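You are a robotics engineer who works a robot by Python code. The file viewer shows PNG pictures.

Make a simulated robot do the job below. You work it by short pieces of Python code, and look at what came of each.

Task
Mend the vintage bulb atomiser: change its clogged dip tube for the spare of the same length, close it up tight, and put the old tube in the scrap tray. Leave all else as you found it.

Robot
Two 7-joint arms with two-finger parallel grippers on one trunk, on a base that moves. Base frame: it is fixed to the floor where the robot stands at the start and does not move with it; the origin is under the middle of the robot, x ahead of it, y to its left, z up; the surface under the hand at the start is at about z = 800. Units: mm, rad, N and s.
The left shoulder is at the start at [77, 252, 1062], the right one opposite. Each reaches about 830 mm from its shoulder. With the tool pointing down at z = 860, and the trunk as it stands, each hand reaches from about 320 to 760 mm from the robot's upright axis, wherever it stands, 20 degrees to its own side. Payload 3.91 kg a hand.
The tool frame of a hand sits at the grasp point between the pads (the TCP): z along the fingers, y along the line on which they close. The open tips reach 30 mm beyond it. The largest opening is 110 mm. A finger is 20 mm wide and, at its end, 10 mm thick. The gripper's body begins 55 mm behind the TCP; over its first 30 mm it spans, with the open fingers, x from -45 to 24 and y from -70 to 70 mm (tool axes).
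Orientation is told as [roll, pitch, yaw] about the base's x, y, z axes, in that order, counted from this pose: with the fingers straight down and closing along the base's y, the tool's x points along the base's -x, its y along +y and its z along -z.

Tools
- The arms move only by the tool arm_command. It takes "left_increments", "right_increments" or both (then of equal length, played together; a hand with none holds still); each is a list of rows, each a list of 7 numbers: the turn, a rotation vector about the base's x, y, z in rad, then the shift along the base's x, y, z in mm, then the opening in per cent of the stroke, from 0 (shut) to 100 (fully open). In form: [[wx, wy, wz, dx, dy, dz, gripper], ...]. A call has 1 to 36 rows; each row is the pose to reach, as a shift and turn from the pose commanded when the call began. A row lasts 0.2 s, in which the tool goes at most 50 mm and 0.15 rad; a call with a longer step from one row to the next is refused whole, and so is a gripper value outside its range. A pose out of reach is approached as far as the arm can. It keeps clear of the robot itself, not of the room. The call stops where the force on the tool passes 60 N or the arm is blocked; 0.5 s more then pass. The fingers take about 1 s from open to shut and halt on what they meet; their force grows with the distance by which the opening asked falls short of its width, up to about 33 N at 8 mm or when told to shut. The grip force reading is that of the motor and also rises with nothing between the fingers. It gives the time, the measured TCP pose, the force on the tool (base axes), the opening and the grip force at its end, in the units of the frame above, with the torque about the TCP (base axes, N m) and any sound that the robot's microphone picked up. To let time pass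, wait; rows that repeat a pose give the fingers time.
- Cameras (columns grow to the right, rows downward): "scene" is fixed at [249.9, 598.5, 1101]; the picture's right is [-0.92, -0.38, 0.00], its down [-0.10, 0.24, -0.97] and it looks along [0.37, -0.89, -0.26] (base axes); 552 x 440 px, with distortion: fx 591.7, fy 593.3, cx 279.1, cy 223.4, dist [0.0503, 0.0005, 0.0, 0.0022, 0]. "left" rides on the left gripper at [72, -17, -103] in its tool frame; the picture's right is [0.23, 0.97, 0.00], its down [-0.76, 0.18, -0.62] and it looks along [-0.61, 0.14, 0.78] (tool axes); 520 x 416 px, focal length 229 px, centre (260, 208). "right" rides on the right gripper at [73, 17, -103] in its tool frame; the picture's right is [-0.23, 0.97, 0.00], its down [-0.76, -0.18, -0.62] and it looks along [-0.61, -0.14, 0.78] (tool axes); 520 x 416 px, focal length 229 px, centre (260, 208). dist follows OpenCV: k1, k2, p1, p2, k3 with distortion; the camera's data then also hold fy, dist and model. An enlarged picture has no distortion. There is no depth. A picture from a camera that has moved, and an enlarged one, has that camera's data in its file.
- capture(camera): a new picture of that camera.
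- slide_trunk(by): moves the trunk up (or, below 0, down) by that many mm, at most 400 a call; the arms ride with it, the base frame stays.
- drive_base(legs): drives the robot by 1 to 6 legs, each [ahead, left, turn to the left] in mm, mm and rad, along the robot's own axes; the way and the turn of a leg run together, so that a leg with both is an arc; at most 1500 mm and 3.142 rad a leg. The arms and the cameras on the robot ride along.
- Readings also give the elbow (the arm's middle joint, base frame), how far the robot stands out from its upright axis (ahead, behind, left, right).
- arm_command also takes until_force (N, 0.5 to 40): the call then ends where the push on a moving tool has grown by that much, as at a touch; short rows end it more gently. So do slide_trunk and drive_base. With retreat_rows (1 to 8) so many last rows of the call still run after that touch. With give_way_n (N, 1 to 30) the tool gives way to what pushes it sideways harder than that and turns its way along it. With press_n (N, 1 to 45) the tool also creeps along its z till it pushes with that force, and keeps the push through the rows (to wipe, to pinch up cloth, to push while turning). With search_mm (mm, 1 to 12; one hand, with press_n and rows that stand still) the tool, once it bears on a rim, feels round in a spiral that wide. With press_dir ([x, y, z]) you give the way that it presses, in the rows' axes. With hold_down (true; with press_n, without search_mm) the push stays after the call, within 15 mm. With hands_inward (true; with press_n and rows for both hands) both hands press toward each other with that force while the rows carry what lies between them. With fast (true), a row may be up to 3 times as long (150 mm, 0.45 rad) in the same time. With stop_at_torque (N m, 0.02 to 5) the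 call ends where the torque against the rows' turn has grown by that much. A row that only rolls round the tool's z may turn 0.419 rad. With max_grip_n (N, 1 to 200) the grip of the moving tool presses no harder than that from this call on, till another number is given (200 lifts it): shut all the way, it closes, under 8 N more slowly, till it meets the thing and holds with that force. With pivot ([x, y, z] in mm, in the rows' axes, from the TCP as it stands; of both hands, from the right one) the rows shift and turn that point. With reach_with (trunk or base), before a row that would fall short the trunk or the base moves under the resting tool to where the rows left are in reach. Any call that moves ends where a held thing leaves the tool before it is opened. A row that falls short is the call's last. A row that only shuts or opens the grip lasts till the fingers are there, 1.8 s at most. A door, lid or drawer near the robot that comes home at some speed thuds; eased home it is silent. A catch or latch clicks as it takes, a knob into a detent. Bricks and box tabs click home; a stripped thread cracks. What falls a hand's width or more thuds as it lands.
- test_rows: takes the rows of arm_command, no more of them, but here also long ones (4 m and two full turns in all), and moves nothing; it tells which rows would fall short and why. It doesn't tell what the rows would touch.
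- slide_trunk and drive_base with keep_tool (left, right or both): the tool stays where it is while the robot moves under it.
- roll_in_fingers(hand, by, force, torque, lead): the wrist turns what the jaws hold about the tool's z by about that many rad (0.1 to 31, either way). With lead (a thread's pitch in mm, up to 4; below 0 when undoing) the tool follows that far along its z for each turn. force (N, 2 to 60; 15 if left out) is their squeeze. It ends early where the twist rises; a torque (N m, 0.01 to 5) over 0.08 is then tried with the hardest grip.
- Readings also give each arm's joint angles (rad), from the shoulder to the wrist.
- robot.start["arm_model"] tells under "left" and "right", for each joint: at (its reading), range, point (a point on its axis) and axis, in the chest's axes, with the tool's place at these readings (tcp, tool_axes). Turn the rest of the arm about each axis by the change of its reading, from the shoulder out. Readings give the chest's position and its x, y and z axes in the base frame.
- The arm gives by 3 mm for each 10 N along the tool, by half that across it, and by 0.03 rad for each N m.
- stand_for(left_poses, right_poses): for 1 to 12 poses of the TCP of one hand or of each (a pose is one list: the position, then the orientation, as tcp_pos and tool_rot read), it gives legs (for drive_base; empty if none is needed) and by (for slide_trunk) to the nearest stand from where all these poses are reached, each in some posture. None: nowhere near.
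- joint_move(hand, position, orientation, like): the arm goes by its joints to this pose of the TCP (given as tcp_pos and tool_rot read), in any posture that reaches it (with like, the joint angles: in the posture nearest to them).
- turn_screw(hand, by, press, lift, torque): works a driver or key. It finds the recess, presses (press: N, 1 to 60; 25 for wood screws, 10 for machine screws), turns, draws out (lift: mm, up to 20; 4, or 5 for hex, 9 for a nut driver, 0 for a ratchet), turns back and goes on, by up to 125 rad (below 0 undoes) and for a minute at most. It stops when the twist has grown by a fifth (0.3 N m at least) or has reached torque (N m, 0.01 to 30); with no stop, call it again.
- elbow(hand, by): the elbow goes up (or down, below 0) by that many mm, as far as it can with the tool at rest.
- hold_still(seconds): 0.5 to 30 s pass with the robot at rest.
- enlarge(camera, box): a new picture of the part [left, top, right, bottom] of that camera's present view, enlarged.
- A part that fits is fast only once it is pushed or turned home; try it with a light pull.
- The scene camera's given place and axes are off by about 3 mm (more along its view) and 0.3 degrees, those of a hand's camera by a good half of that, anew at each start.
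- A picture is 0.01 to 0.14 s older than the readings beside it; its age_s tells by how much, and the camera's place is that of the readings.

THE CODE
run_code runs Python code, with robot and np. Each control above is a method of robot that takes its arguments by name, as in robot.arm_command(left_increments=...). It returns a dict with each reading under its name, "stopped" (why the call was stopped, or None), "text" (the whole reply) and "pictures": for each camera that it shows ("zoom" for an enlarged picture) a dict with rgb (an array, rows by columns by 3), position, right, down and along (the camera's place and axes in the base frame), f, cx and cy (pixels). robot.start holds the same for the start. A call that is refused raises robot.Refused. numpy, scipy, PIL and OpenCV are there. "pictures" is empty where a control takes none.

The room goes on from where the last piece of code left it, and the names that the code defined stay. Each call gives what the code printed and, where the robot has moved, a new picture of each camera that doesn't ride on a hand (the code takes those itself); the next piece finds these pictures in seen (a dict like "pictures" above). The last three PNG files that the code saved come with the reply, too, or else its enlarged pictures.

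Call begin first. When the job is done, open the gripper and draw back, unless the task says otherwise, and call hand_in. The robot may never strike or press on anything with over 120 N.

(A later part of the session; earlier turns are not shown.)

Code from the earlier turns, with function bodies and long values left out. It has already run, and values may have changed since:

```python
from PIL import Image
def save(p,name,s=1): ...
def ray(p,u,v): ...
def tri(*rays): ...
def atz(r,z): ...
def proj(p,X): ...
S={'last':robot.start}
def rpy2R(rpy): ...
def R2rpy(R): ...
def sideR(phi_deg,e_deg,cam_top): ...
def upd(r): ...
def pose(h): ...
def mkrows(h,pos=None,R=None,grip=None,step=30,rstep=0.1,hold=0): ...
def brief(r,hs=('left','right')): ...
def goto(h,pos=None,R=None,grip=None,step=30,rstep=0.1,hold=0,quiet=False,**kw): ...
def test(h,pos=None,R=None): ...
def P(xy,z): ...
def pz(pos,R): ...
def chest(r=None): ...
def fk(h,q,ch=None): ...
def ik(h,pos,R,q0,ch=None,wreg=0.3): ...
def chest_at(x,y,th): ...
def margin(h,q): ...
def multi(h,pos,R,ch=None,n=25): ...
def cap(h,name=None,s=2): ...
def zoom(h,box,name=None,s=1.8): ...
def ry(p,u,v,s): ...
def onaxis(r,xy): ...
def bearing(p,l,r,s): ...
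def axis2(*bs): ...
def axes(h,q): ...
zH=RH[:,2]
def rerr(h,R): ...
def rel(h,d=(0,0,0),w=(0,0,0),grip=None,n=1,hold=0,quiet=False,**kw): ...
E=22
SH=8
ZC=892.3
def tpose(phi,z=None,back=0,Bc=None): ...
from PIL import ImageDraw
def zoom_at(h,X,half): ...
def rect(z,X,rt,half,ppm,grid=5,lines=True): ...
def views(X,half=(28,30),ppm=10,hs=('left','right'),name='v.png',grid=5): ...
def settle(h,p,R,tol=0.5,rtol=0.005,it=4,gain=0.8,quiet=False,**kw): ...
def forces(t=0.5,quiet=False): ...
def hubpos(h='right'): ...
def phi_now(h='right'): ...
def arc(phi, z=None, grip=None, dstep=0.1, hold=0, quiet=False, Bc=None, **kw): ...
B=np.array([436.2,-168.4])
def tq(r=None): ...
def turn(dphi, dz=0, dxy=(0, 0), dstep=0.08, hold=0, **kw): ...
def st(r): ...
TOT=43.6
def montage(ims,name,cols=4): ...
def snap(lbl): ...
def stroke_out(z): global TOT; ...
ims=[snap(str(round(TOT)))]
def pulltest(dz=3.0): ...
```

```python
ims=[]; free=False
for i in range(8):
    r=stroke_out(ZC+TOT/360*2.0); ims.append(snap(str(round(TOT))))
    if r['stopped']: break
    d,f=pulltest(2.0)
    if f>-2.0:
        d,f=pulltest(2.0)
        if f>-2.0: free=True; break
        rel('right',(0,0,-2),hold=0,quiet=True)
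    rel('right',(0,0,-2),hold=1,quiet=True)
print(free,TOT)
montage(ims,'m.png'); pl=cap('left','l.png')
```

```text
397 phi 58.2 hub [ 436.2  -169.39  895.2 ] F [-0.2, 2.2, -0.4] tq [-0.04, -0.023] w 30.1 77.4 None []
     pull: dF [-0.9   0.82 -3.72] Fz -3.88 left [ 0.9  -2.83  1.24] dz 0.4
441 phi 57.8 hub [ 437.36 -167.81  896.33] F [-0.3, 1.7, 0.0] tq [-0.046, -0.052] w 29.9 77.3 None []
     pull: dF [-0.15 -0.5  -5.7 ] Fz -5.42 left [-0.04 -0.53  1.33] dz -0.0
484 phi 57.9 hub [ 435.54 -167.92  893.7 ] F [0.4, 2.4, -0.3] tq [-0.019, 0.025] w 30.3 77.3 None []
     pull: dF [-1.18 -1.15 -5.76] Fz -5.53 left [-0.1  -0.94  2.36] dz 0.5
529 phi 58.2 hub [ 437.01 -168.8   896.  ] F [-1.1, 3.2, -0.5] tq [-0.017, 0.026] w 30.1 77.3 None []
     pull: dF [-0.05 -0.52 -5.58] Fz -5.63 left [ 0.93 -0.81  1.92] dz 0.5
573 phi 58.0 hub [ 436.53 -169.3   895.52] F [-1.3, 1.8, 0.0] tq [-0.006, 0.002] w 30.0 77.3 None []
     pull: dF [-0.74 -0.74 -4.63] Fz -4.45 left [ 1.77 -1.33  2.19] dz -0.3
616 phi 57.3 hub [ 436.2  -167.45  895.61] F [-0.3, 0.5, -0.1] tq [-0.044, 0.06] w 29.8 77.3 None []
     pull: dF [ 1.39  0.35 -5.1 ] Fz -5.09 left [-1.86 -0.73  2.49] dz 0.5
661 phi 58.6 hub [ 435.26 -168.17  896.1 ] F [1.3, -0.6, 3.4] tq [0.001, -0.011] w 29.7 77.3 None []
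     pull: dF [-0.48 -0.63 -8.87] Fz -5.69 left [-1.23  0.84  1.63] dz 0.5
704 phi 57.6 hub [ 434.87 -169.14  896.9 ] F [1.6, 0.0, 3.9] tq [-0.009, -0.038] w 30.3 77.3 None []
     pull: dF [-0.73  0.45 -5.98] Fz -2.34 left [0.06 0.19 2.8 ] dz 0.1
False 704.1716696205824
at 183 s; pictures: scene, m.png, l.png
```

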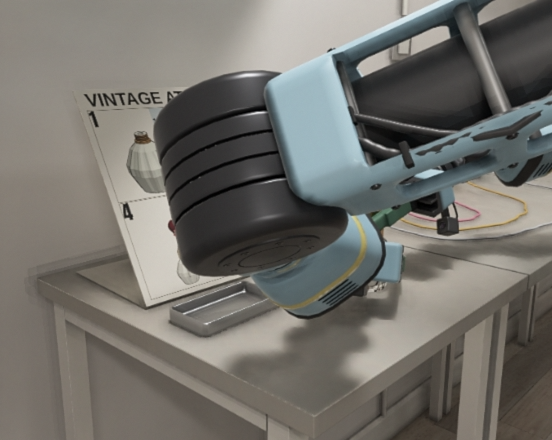

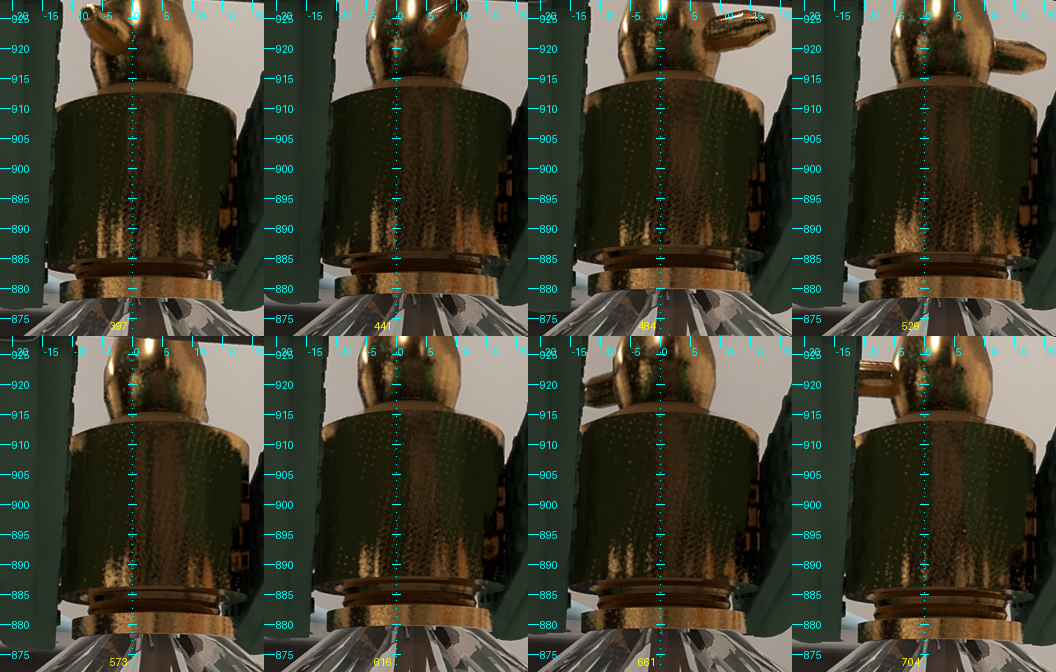

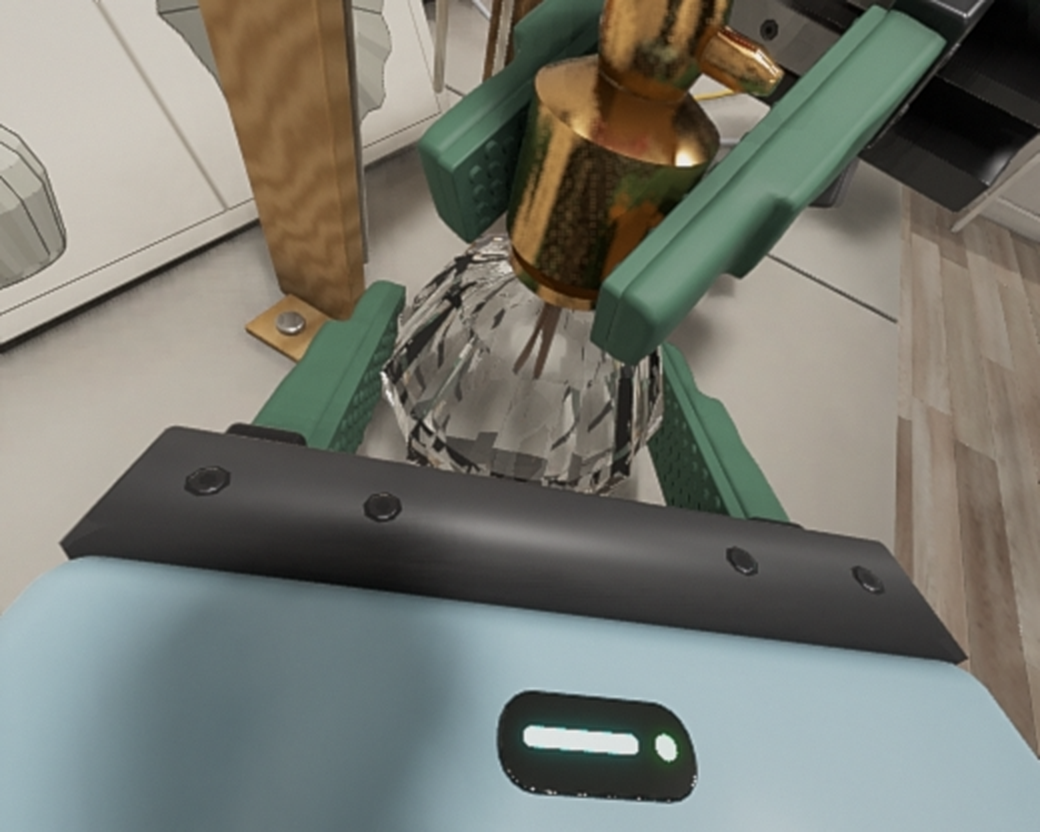

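```python
ims=[]; free=False
for i in range(6):
    r=stroke_out(ZC+TOT/360*2.0); ims.append(snap(str(round(TOT))))
    if r['stopped']: break
    d,f=pulltest(2.0)
    if f>-2.0:
        d,f=pulltest(2.0)
        if f>-2.0: free=True; break
        rel('right',(0,0,-2),hold=0,quiet=True)
    rel('right',(0,0,-2),hold=1,quiet=True)
print(free,TOT); ims.append(snap('end'))
montage(ims,'m.png'); pl=cap('left','l.png')
```

```text
748 phi 57.9 hub [ 435.15 -168.21  895.03] F [0.8, -0.8, 0.8] tq [0.009, 0.034] w 29.6 77.3 None []
     pull: dF [ 0.19 -0.14 -0.62] Fz -0.3 left [-0.66 -0.49  1.37] dz 1.9
     pull: dF [ 0.18 -0.13 -0.25] Fz -0.72 left [-0.8  -0.06  2.04] dz 0.2
True 747.7337477551165
at 194 s; pictures: scene, m.png, l.png
```

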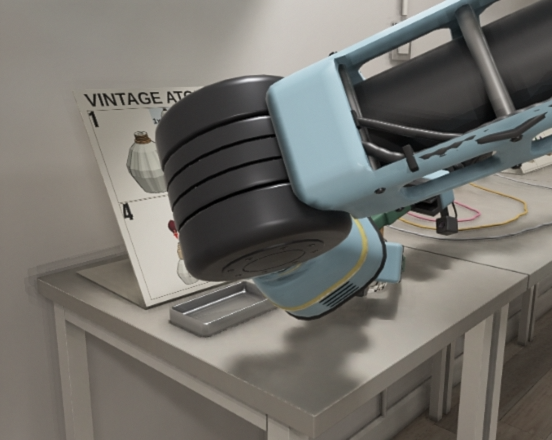

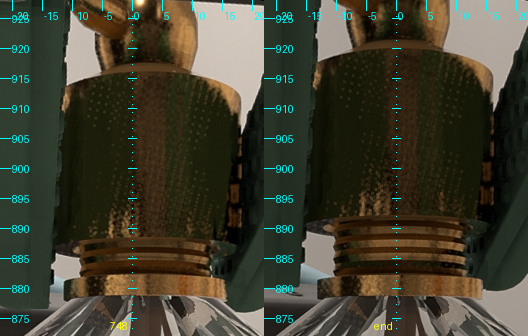

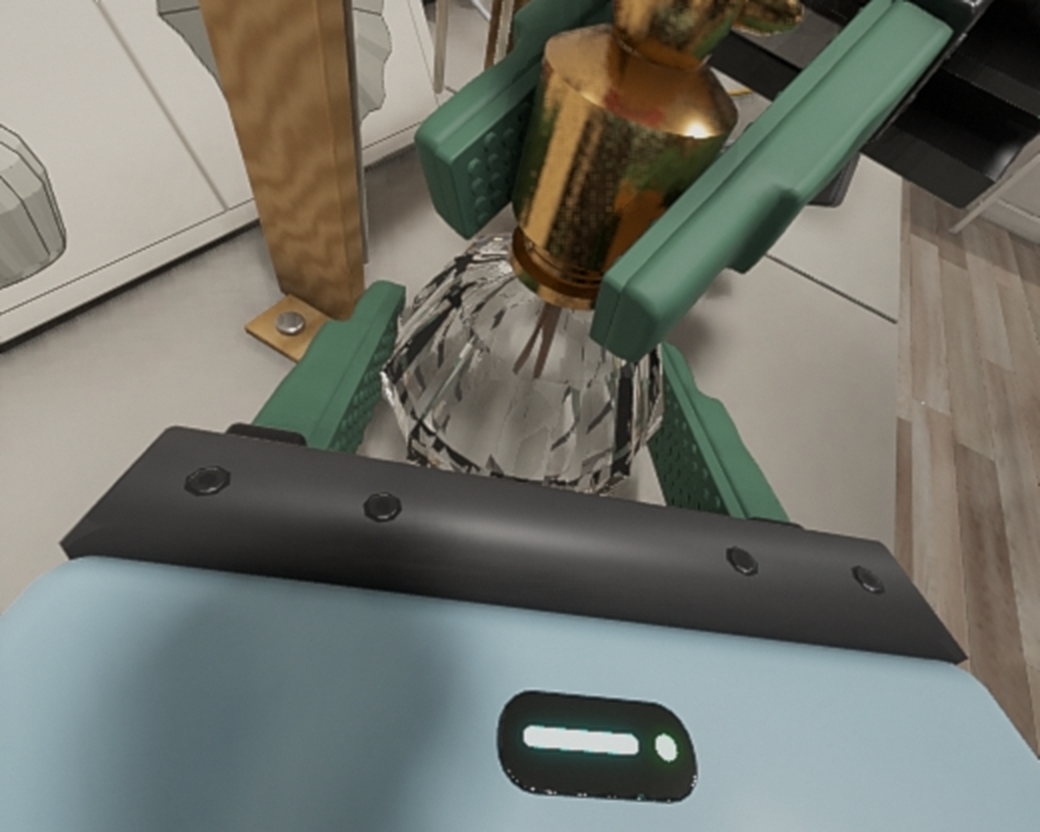

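```python
rel('right',grip=0,hold=1,max_grip_n=30)
FREE_POSE=pose('right'); print(FREE_POSE[0],hubpos())
Vfree=views(P(B,895),half=(28,28),ppm=10,name='v0.png')
r=rel('right',(0,0,14),n=5,until_force=4)
Vm=views(P(B,900),half=(28,28),ppm=10,name='v1.png')
if not r['stopped']:
    r=rel('right',(0,0,16),n=4,until_force=4)
Vup=views(P(B,905),half=(28,32),ppm=10,name='v2.png')
```

```text
t 194.8 stopped: None
  right pos [430.8, -174.7, 900.1] rot [-0.004, -1.191, 1.014] F [0.7, -0.1, -1.7] T [-0.02, 0.03, 0.01] w 29.3 g 32.3
[ 430.8 -174.7  900.1] [ 434.75 -168.41  897.13]
t 196.3 stopped: None
  right pos [431.2, -172.7, 914.1] rot [-0.003, -1.188, 1.013] F [1.7, -1.1, -2.3] T [-0.06, -0.01, -0.04] w 29.3 g 32.4
t 197.2 stopped: stopped in row 2 (right hand): the force on the tool changed by as much as was asked; the commanded pose now lies on the row's line, as far along as the tool got
  right pos [431.3, -172.6, 914.4] rot [-0.006, -1.19, 1.016] F [0.7, -1.0, -1.6] T [-0.01, 0.02, -0.04] w 29.2 g 32.8
at 197 s; pictures: scene, v0.png, v1.png, v2.png
```

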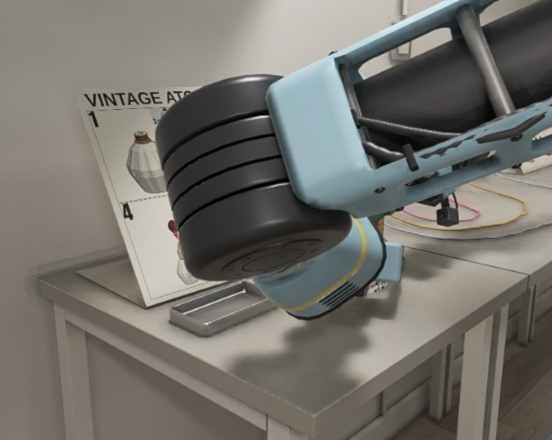

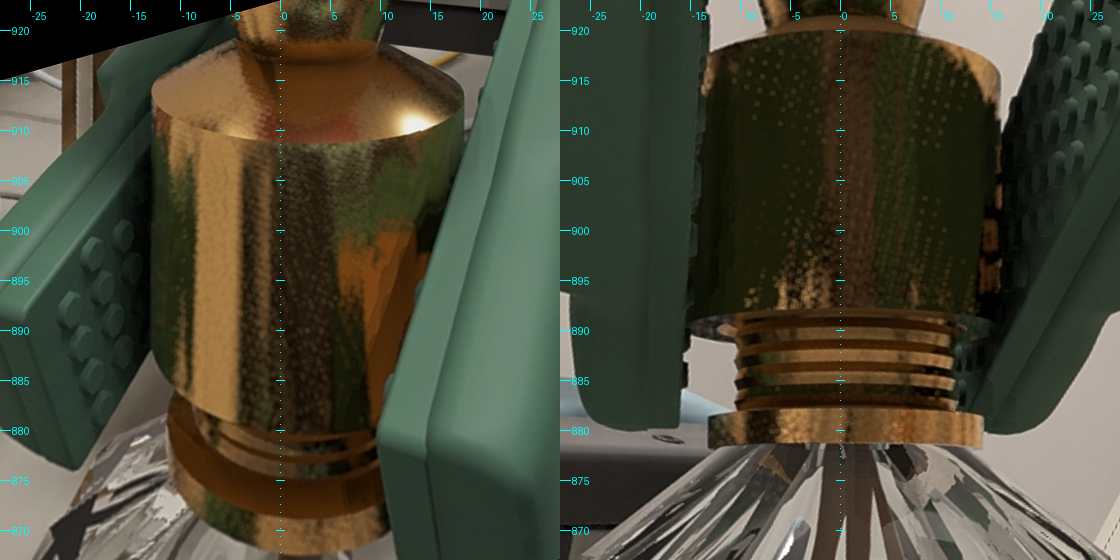

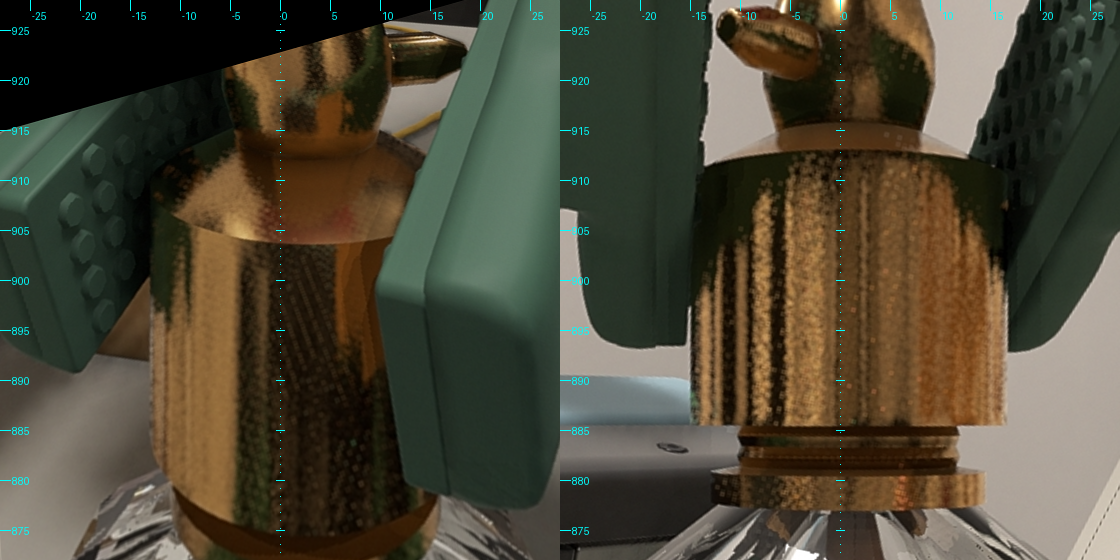

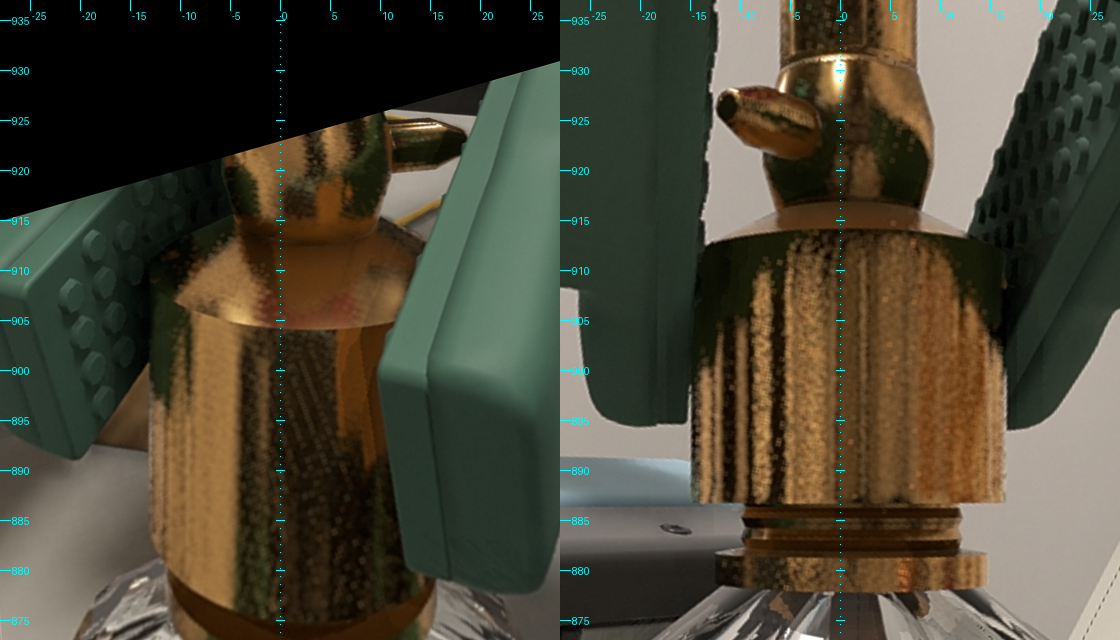

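```python
print(r['text'])
r2=upd(robot.hold_still(seconds=1)); print(r2['text'])
pl=cap('left','l.png'); pr=cap('right','r.png')
V=views(P(B,925),half=(45,60),ppm=6,hs=('right',),name='v.png')
```

```text
time_s: 197.2
left_tcp_pos: [436.2, -160.4, 839.9]
left_tool_rot: [-0.006, 1.25, 1.646]
left_contact_force: [0.1, -0.1, 1.2]
left_wrist_torque: [0.12, -0.02, 0.01]
left_width: 77.3
left_grip_force: 29.0
left_joint angles: [1.545, 0.592, -1.789, 1.676, -1.279, -0.108, -0.717]
left_elbow: [394.6, 297.1, 1032.3]
right_tcp_pos: [431.3, -172.6, 914.4]
right_tool_rot: [-0.006, -1.19, 1.016]
right_contact_force: [0.7, -1.0, -1.6]
right_wrist_torque: [-0.01, 0.02, -0.04]
right_width: 29.2
right_grip_force: 32.8
right_joint angles: [2.096, 0.524, -2.286, 1.728, 1.005, 0.33, 0.463]
right_elbow: [152.1, -479.3, 1176.9]
right joints allow a turn about the tool's z of: [2.618, -5.236]
trunk travel left (down, up): [-425.0, 89.0]
robot x, y, heading: [-45.4, 13.8, -0.347]
stands out: [572.0, 280.0, 486.0, 478.0]
chest position: [-9.3, 4.1, 1172.6]
chest axes: [[0.8583, -0.312, -0.4075], [0.3417, 0.9398, 0.0001], [0.3829, -0.1393, 0.9132]]
stopped in row 2 (right hand): the force on the tool changed by as much as was asked; the commanded pose now lies on the row's line, as far along as the tool got
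time_s: 198.2
left_tcp_pos: [436.1, -160.4, 839.9]
left_tool_rot: [-0.008, 1.249, 1.643]
left_contact_force: [-0.7, 0.3, 1.7]
left_mean force: [-0.77, 0.29, 1.95]
left_wrist_torque: [0.14, -0.07, 0.0]
left_width: 77.3
left_grip_force: 29.4
left_joint angles: [1.545, 0.592, -1.791, 1.676, -1.279, -0.108, -0.717]
left_elbow: [394.6, 297.1, 1032.3]
right_tcp_pos: [431.2, -172.7, 914.1]
right_tool_rot: [-0.004, -1.188, 1.013]
right_contact_force: [0.9, 0.1, -0.6]
right_mean force: [0.4, 0.17, -0.5]
right_wrist_torque: [-0.05, -0.04, 0.0]
right_width: 29.2
right_grip_force: 32.5
right_joint angles: [2.096, 0.524, -2.288, 1.728, 1.005, 0.33, 0.463]
right_elbow: [152.1, -479.3, 1176.9]
trunk travel left (down, up): [-425.0, 89.0]
robot x, y, heading: [-45.4, 13.8, -0.347]
stands out: [572.0, 280.0, 485.0, 478.0]
chest position: [-9.3, 4.1, 1172.6]
chest axes: [[0.8582, -0.312, -0.4075], [0.3417, 0.9398, 0.0], [0.383, -0.1392, 0.9132]]
at 198 s; pictures: scene, l.png, r.png, v.png
```

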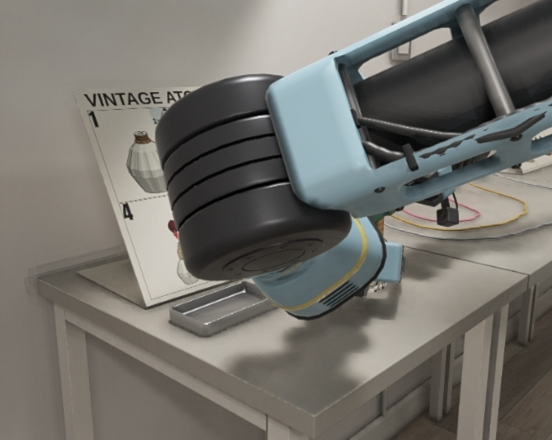

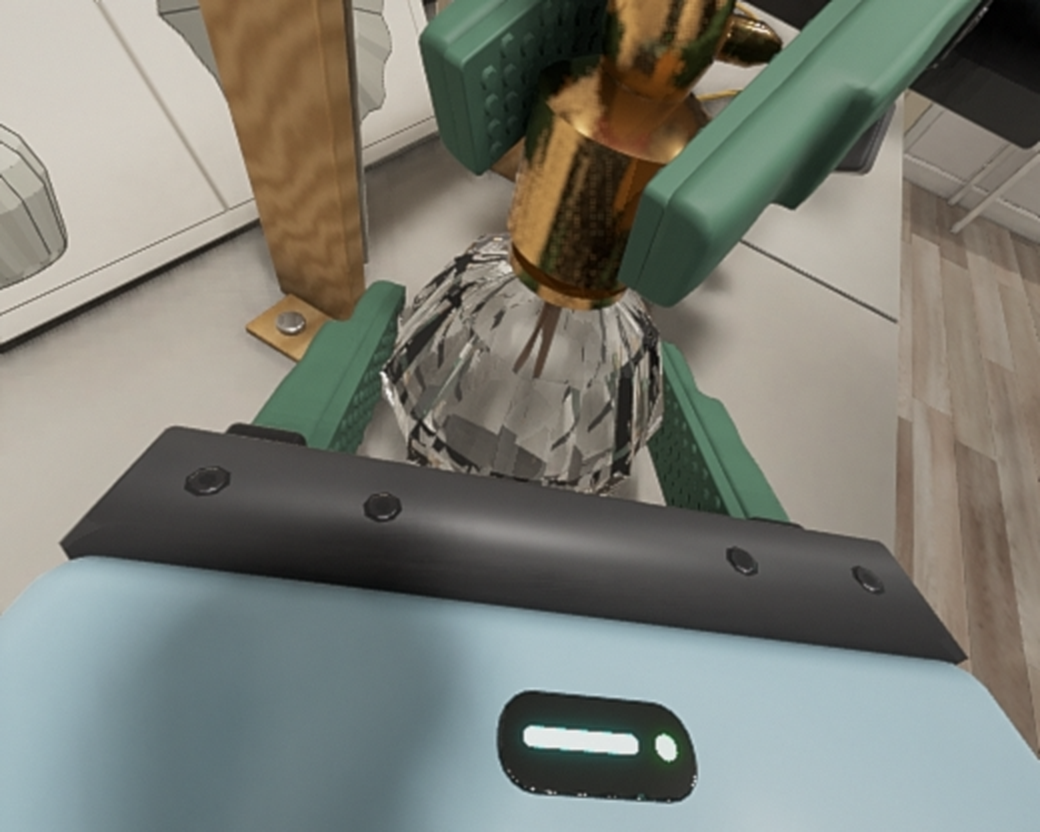

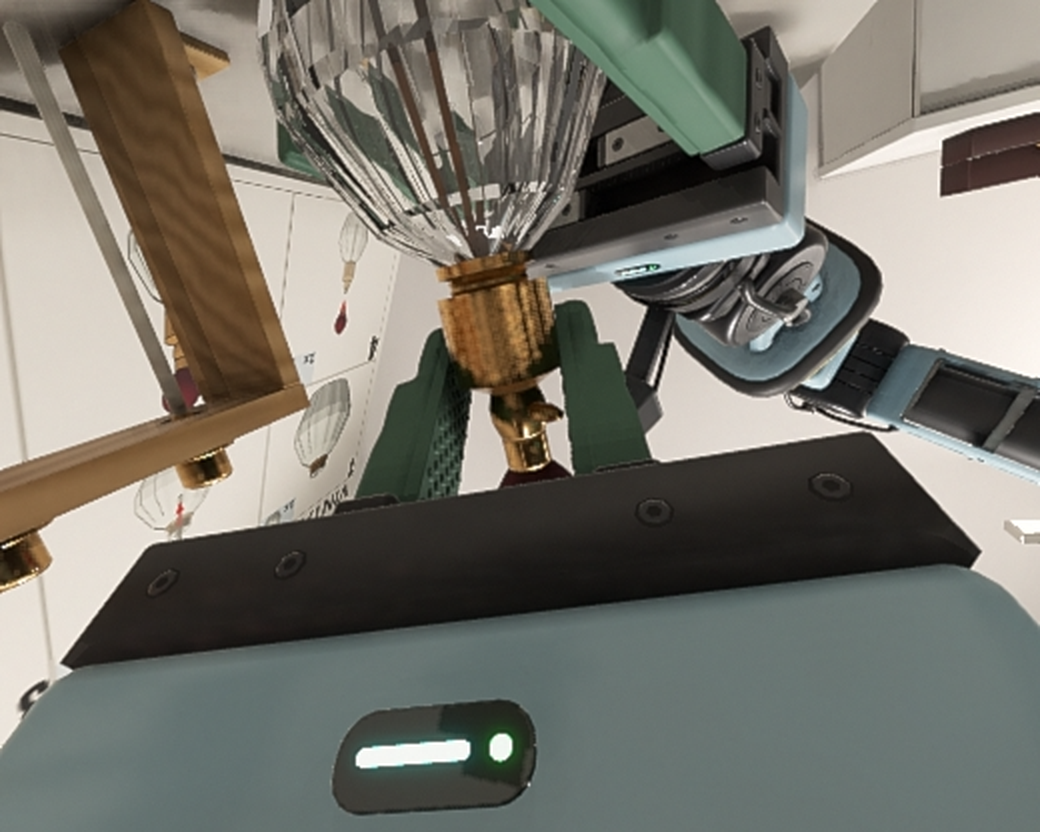

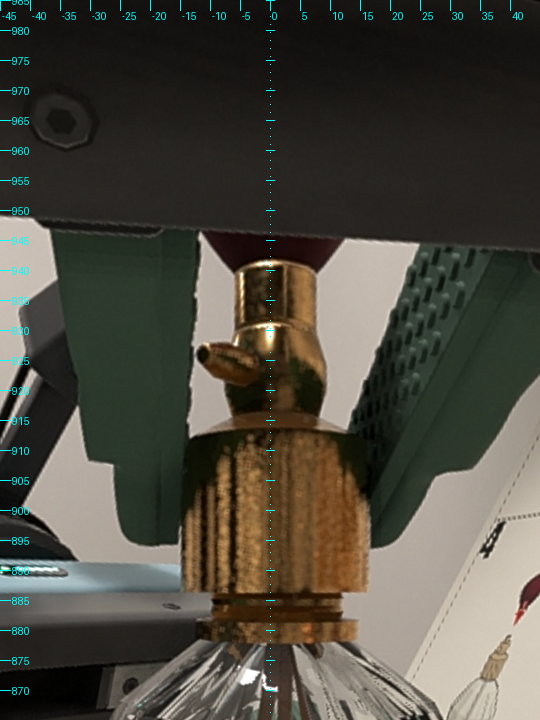

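```python
rel('right',grip=42,hold=1,quiet=True,max_grip_n=200)
arc(36,z=ZC+4.5,hold=2)
r=rel('right',grip=0,hold=2); f0=phi_now()
ims=[snap('grip')]
r=turn(56-f0,dz=0.3,hold=1,stop_at_torque=0.4); TOT+=phi_now()-f0; st(r)
ims.append(snap('turned'))
for i in range(3):
    r=rel('right',(0,0,2.5),hold=1,quiet=True); st(r); ims.append(snap('up%d'%i))
    if r['right_contact_force'][2]<-4: break
montage(ims,'m.png',cols=5)
```

```text
t 200.3 stopped: None
  right pos [430.9, -174.1, 900.8] rot [-0.006, -1.184, 0.632] F [0.0, -0.8, 0.3] T [0.03, -0.03, 0.01] w 46.5 g 0.1
   phi 35.8 hub [ 436.91 -169.76  897.78]
t 201.3 stopped: None
  right pos [430.1, -173.1, 900.8] rot [0.009, -1.184, 0.618] F [-1.9, 2.0, -0.2] T [0.01, -0.03, 0.02] w 29.6 g 33.4
phi 56.1 hub [ 437.04 -170.13  897.13] F [-0.8, 1.3, 1.1] tq [-0.001, 0.041] w 29.6 77.3 None []
phi 56.1 hub [ 435.64 -168.73  898.43] F [-1.2, 0.9, -0.6] tq [-0.002, -0.067] w 29.6 77.3 None []
phi 56.3 hub [ 436.23 -169.52  901.23] F [-1.9, 1.9, -0.7] tq [0.008, -0.014] w 29.6 77.3 None []
phi 56.1 hub [ 437.64 -170.04  904.31] F [-0.9, -0.3, -1.2] tq [-0.036, -0.034] w 29.6 77.3 None []
at 204 s; pictures: scene, m.png
```

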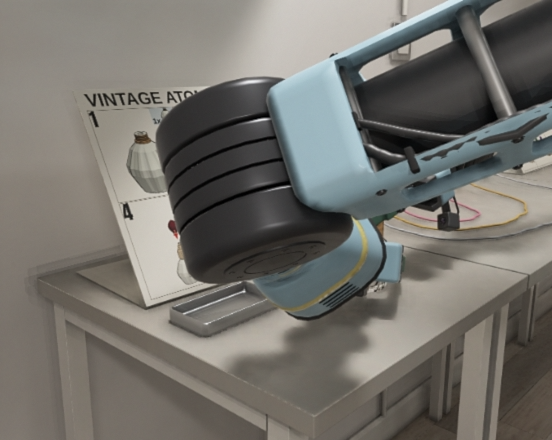

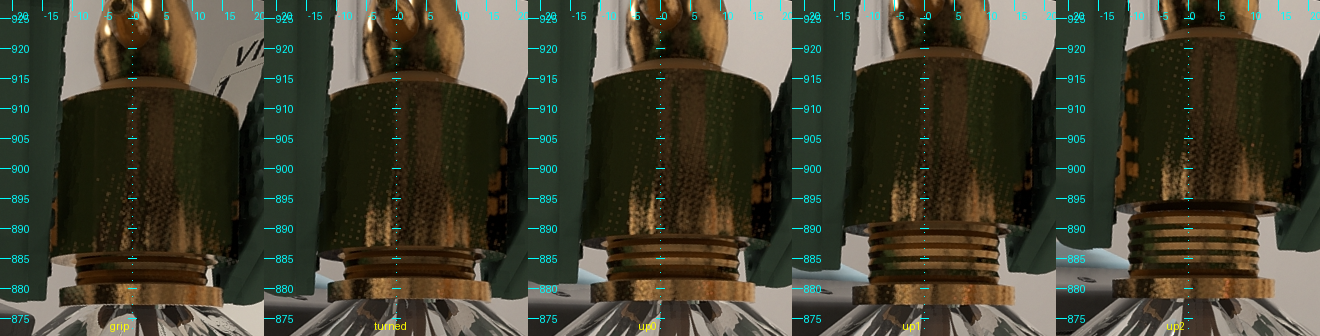

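```python
ims=[]
def snap2(lbl,zc=910):
    im=views(P(B,zc),half=(24,36),ppm=6,hs=('right',),name=None)['im']; ImageDraw.Draw(im).text((110,415),lbl,fill=(255,255,0)); return im
for d in [(-1.7,1.1,2),(0,0,5),(0,0,6),(0,0,10)]:
    r=rel('right',d,n=2,hold=1,quiet=True); st(r); ims.append(snap2(str(d)))
    if np.linalg.norm(r['right_contact_force'])>4: break
montage(ims,'m.png',cols=5)
pl=cap('left','l.png')
```

```text
phi 56.3 hub [ 434.92 -168.93  906.01] F [1.0, 0.5, -0.5] tq [0.034, -0.083] w 29.6 77.3 None []
phi 56.1 hub [ 435.64 -168.14  913.21] F [0.1, 0.4, -0.8] tq [0.039, -0.054] w 29.6 77.3 None []
phi 56.0 hub [ 435.15 -169.55  919.12] F [-0.5, -0.6, 0.0] tq [-0.051, -0.013] w 29.6 77.3 None []
phi 56.1 hub [ 434.54 -168.34  927.71] F [0.0, 0.3, -0.9] tq [0.038, -0.036] w 29.6 77.3 None []
at 207 s; pictures: scene, m.png, l.png
```

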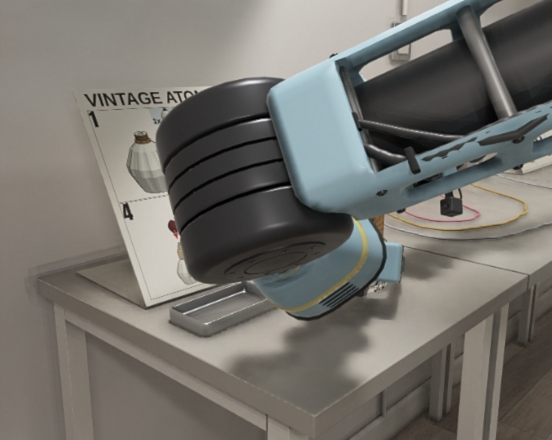

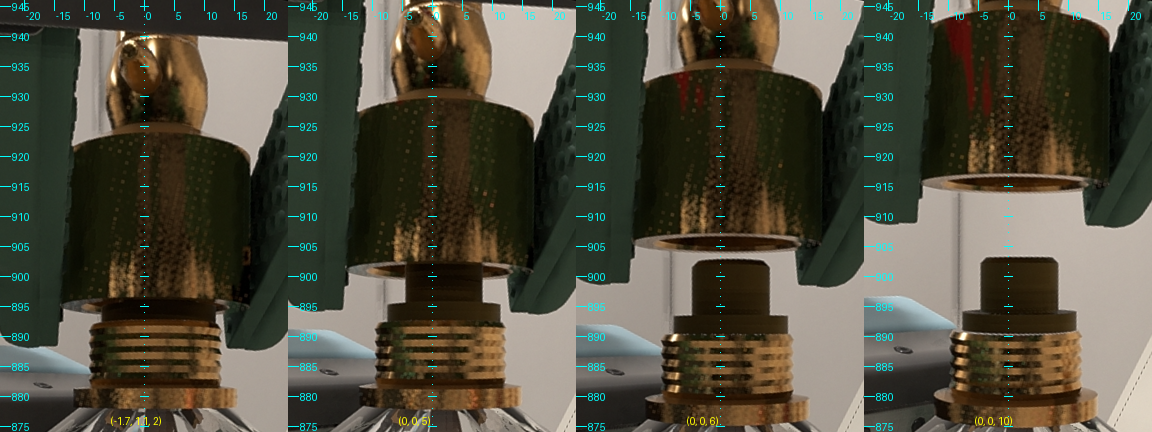

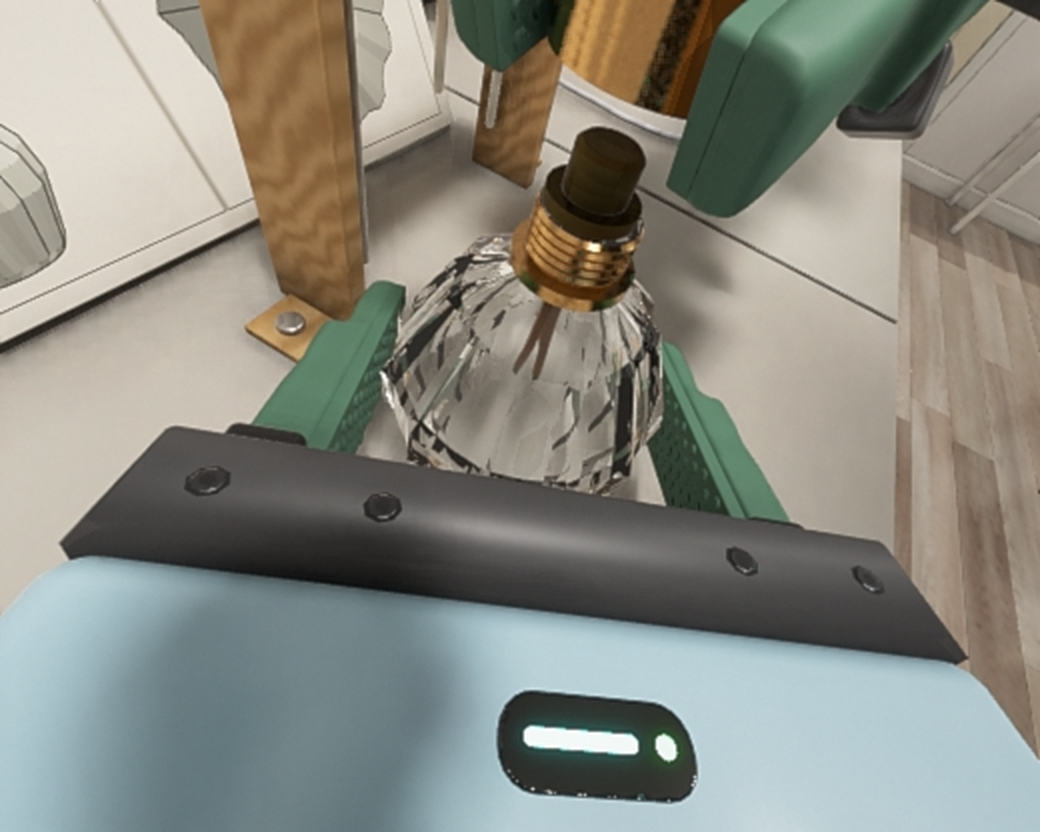

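```python
Vref=views(P(B,905),half=(24,30),ppm=10,name='v0.png'); REF_R=pose('right'); REF_L=pose('left')
def headto(hub,phi,step=15,**kw):
    R=sideR(phi,E,False); return goto('right',np.array(hub,float)-SH*R[:,2],R,step=step,rstep=0.06,hold=1,**kw)
headto([405,-215,932],56)
headto([350,-275,935],28)
pr=cap('right','r.png'); pl=cap('left','l.png')
```

```text
t 208.7 stopped: None
  right pos [401.2, -221.2, 934.0] rot [0.007, -1.188, 0.971] F [0.6, -0.2, -0.8] T [0.03, -0.01, 0.0] w 29.6 g 33.2
t 210.9 stopped: None
  right pos [343.2, -279.1, 939.3] rot [-0.005, -1.19, 0.495] F [0.6, -0.7, -0.3] T [-0.03, 0.03, -0.02] w 29.6 g 33.1
at 211 s; pictures: scene, v0.png, r.png, l.png
```

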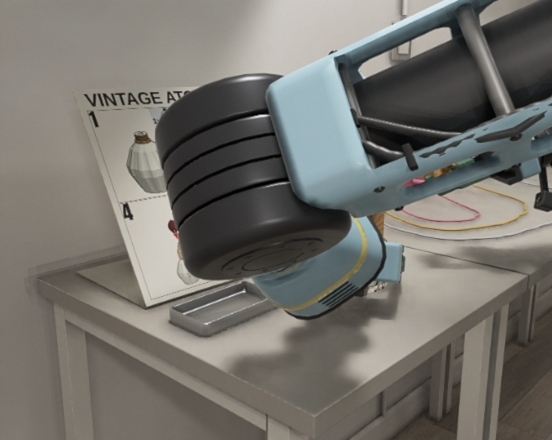

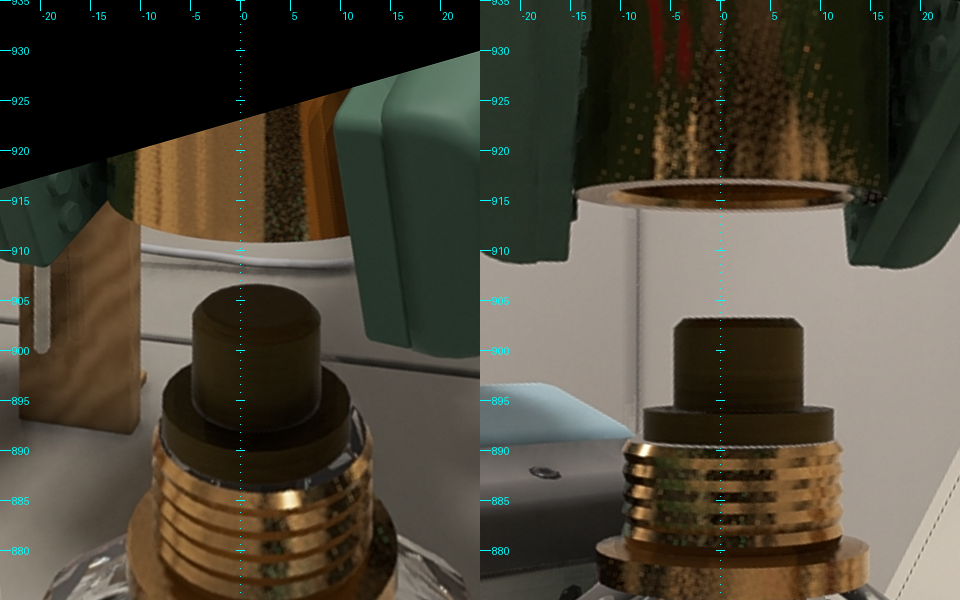

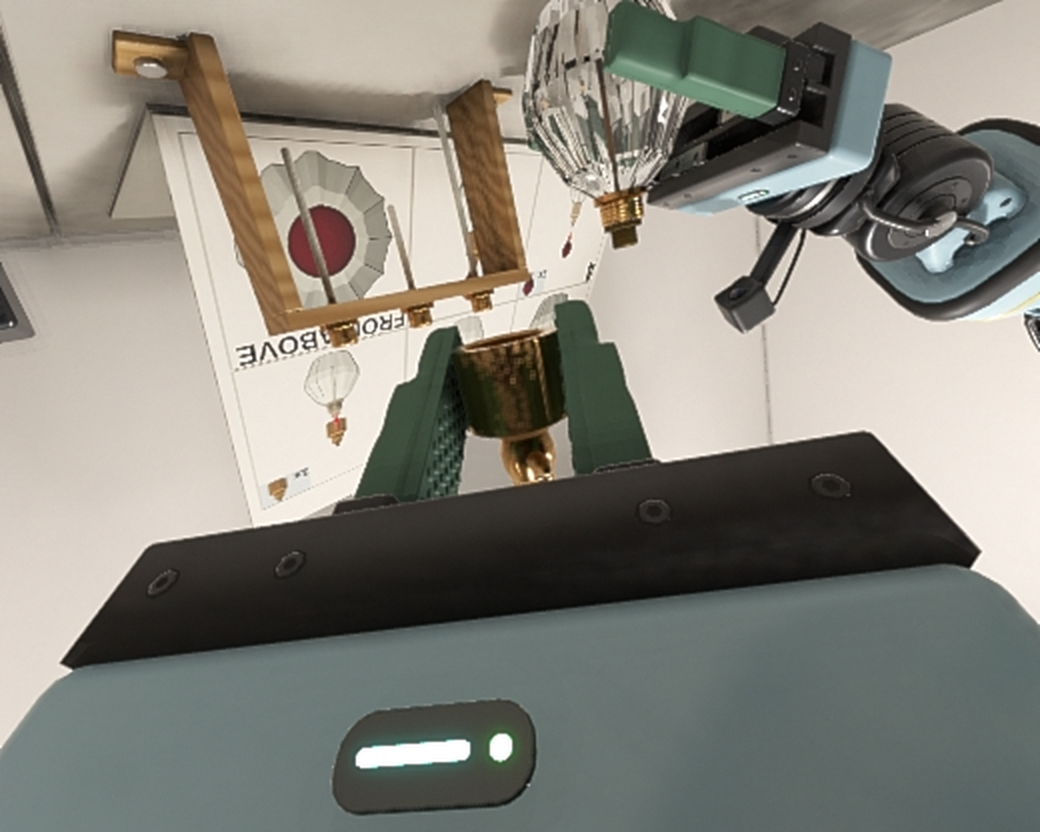

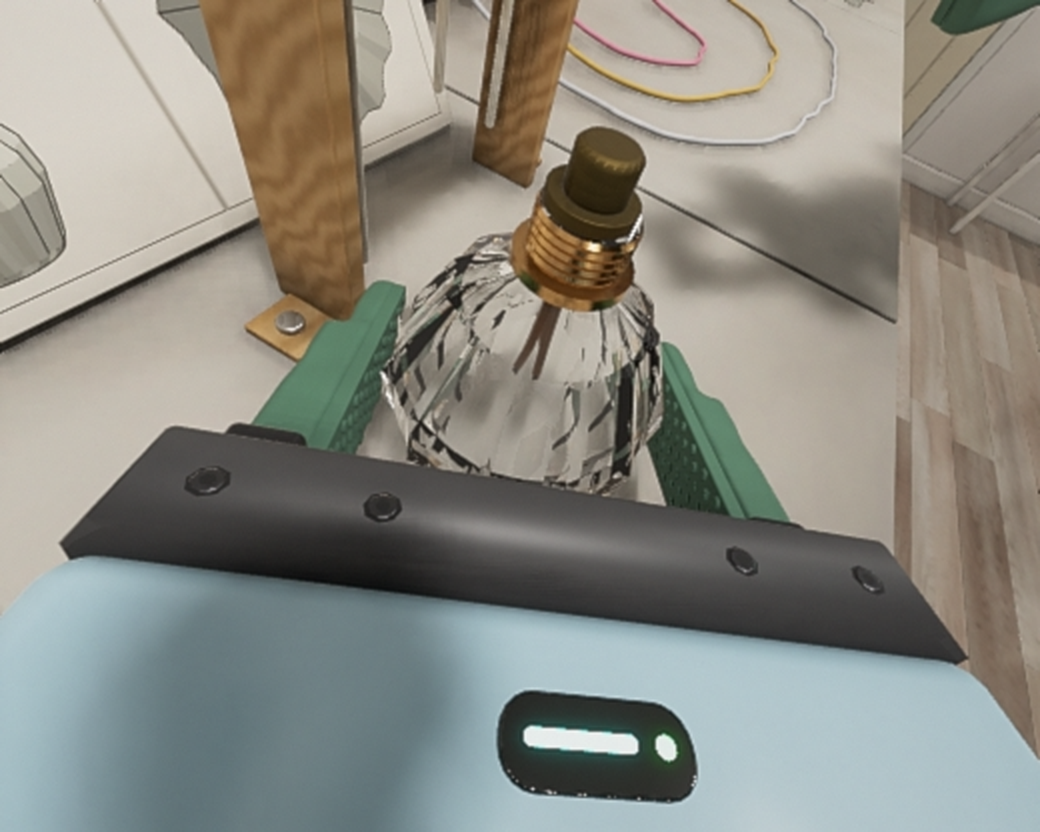

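```python
rel('left',grip=86,hold=2,max_grip_n=200)
goto('left',pose('left')[0]-35*zH+[0,0,12],step=12,hold=0)
RK=sideR(-88,10,True); zK=RK[:,2]
KN=np.array([436.0,-170.0])
PK=P(KN,905.9)-18*zK
goto('left',PK-40*zK+[0,0,3],RK,step=15,hold=1)
rel('left',grip=27,hold=1)
pl=cap('left','l.png')
V=views(P(KN,898),half=(30,28),ppm=9,name='v.png'); print(V['left'][1],V['right'][1])
```

```text
t 211.9 stopped: None
  left pos [436.3, -160.2, 840.0] rot [0.003, 1.25, 1.656] F [-1.0, 0.5, -0.6] T [0.0, -0.01, 0.02] w 94.1 g 0.1
t 213.1 stopped: None
  left pos [431.8, -126.9, 862.2] rot [0.005, 1.25, 1.656] F [0.7, -0.4, 0.0] T [0.0, 0.02, 0.0] w 94.1 g 0.1
t 214.5 stopped: None
  left pos [435.5, -113.6, 919.9] rot [-0.032, 1.398, 1.573] F [0.5, -0.1, -0.9] T [-0.01, -0.02, -0.03] w 94.1 g 0.0
t 215.6 stopped: None
  left pos [435.0, -113.8, 919.8] rot [-0.032, 1.398, 1.573] F [0.0, 0.1, 0.3] T [0.01, -0.04, 0.02] w 30.0 g 0.1
[-1.    0.08  0.  ] [ 0.59 -0.81  0.  ]
at 216 s; pictures: scene, l.png, v.png
```

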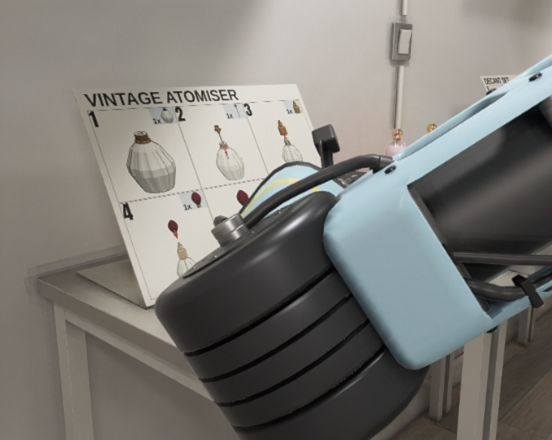

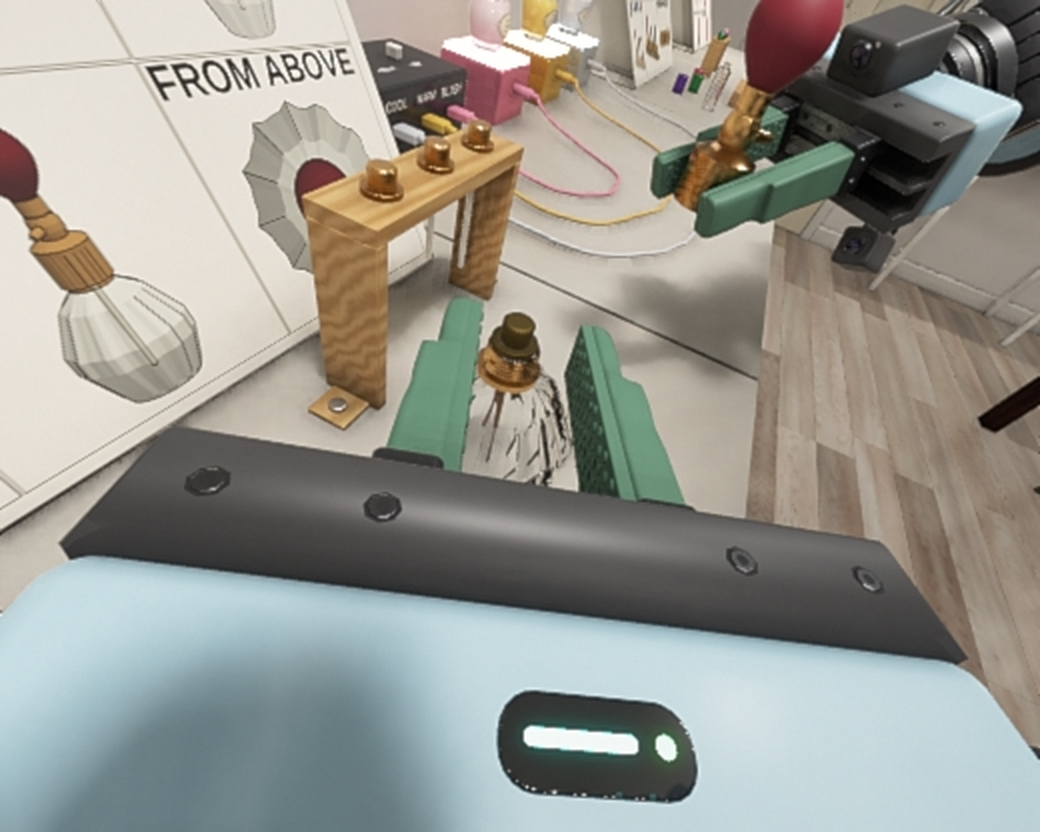

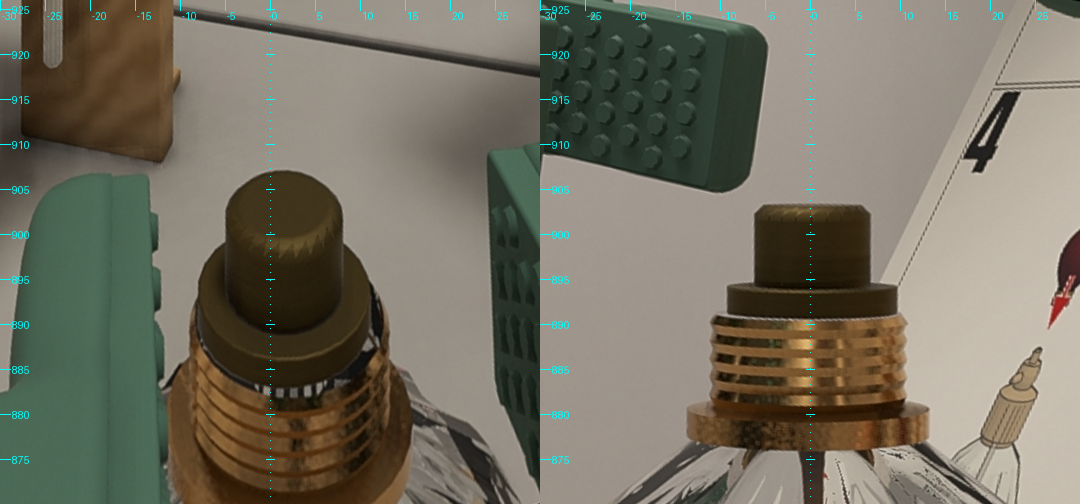

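```python
def arm(h='left'):
    r=S['last']; print('   q',r[h+'_joint angles'],'elbow',r[h+'_elbow'],'wrist',fk(h,r[h+'_joint angles'])[2][5])
arm()
if S['last']['left_elbow'][2]<1000:
    r=upd(robot.elbow(hand='left',by=float(1020-S['last']['left_elbow'][2]))); brief(r); arm()
```

```text
q [1.183, 0.763, -1.196, 1.874, -1.239, 0.213, -0.953] elbow [339.5, 368.1, 981.6] wrist [427.82  73.84 952.84]
t 216.8 stopped: None
  left pos [435.1, -113.9, 920.2] rot [-0.041, 1.399, 1.565] F [-0.2, -0.2, -0.4] T [0.02, 0.0, -0.01] w 30.0 g 0.1
  right pos [343.7, -278.8, 939.4] rot [-0.005, -1.19, 0.495] F [0.3, 0.2, -1.6] T [0.0, 0.03, -0.01] w 29.6 g 32.8
   q [1.353, 0.796, -1.419, 1.873, -0.627, 0.099, -1.484] elbow [357.9, 367.9, 1017.1] wrist [427.9   73.98 953.19]
at 217 s; pictures: scene
```

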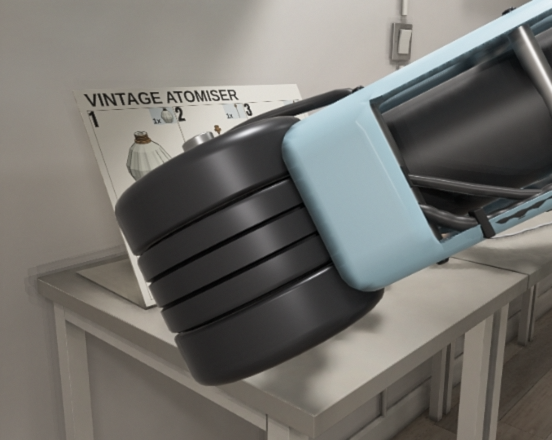

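```python
goto('left',PK+[0,0,3],RK,step=10,hold=2); print(PK,rerr('left',RK)*1000); arm()
V=views(P(KN,902),half=(30,28),ppm=9,name='v.png')
zl=zoom('left',[215,135,315,215],'z.png',1.8)
```

```text
t 218.1 stopped: None
  left pos [435.0, -152.0, 911.4] rot [0.013, 1.397, 1.619] F [-0.3, 0.1, 0.3] T [-0.01, -0.02, 0.03] w 30.0 g 0.1
[ 435.38 -152.28  909.03] [ 0.83 -2.22 -0.49]
   q [1.393, 0.682, -1.468, 1.789, -0.634, 0.063, -1.459] elbow [369.5, 331.6, 1010.2] wrist [427.84  35.08 945.63]
at 218 s; pictures: scene, v.png, z.png
```

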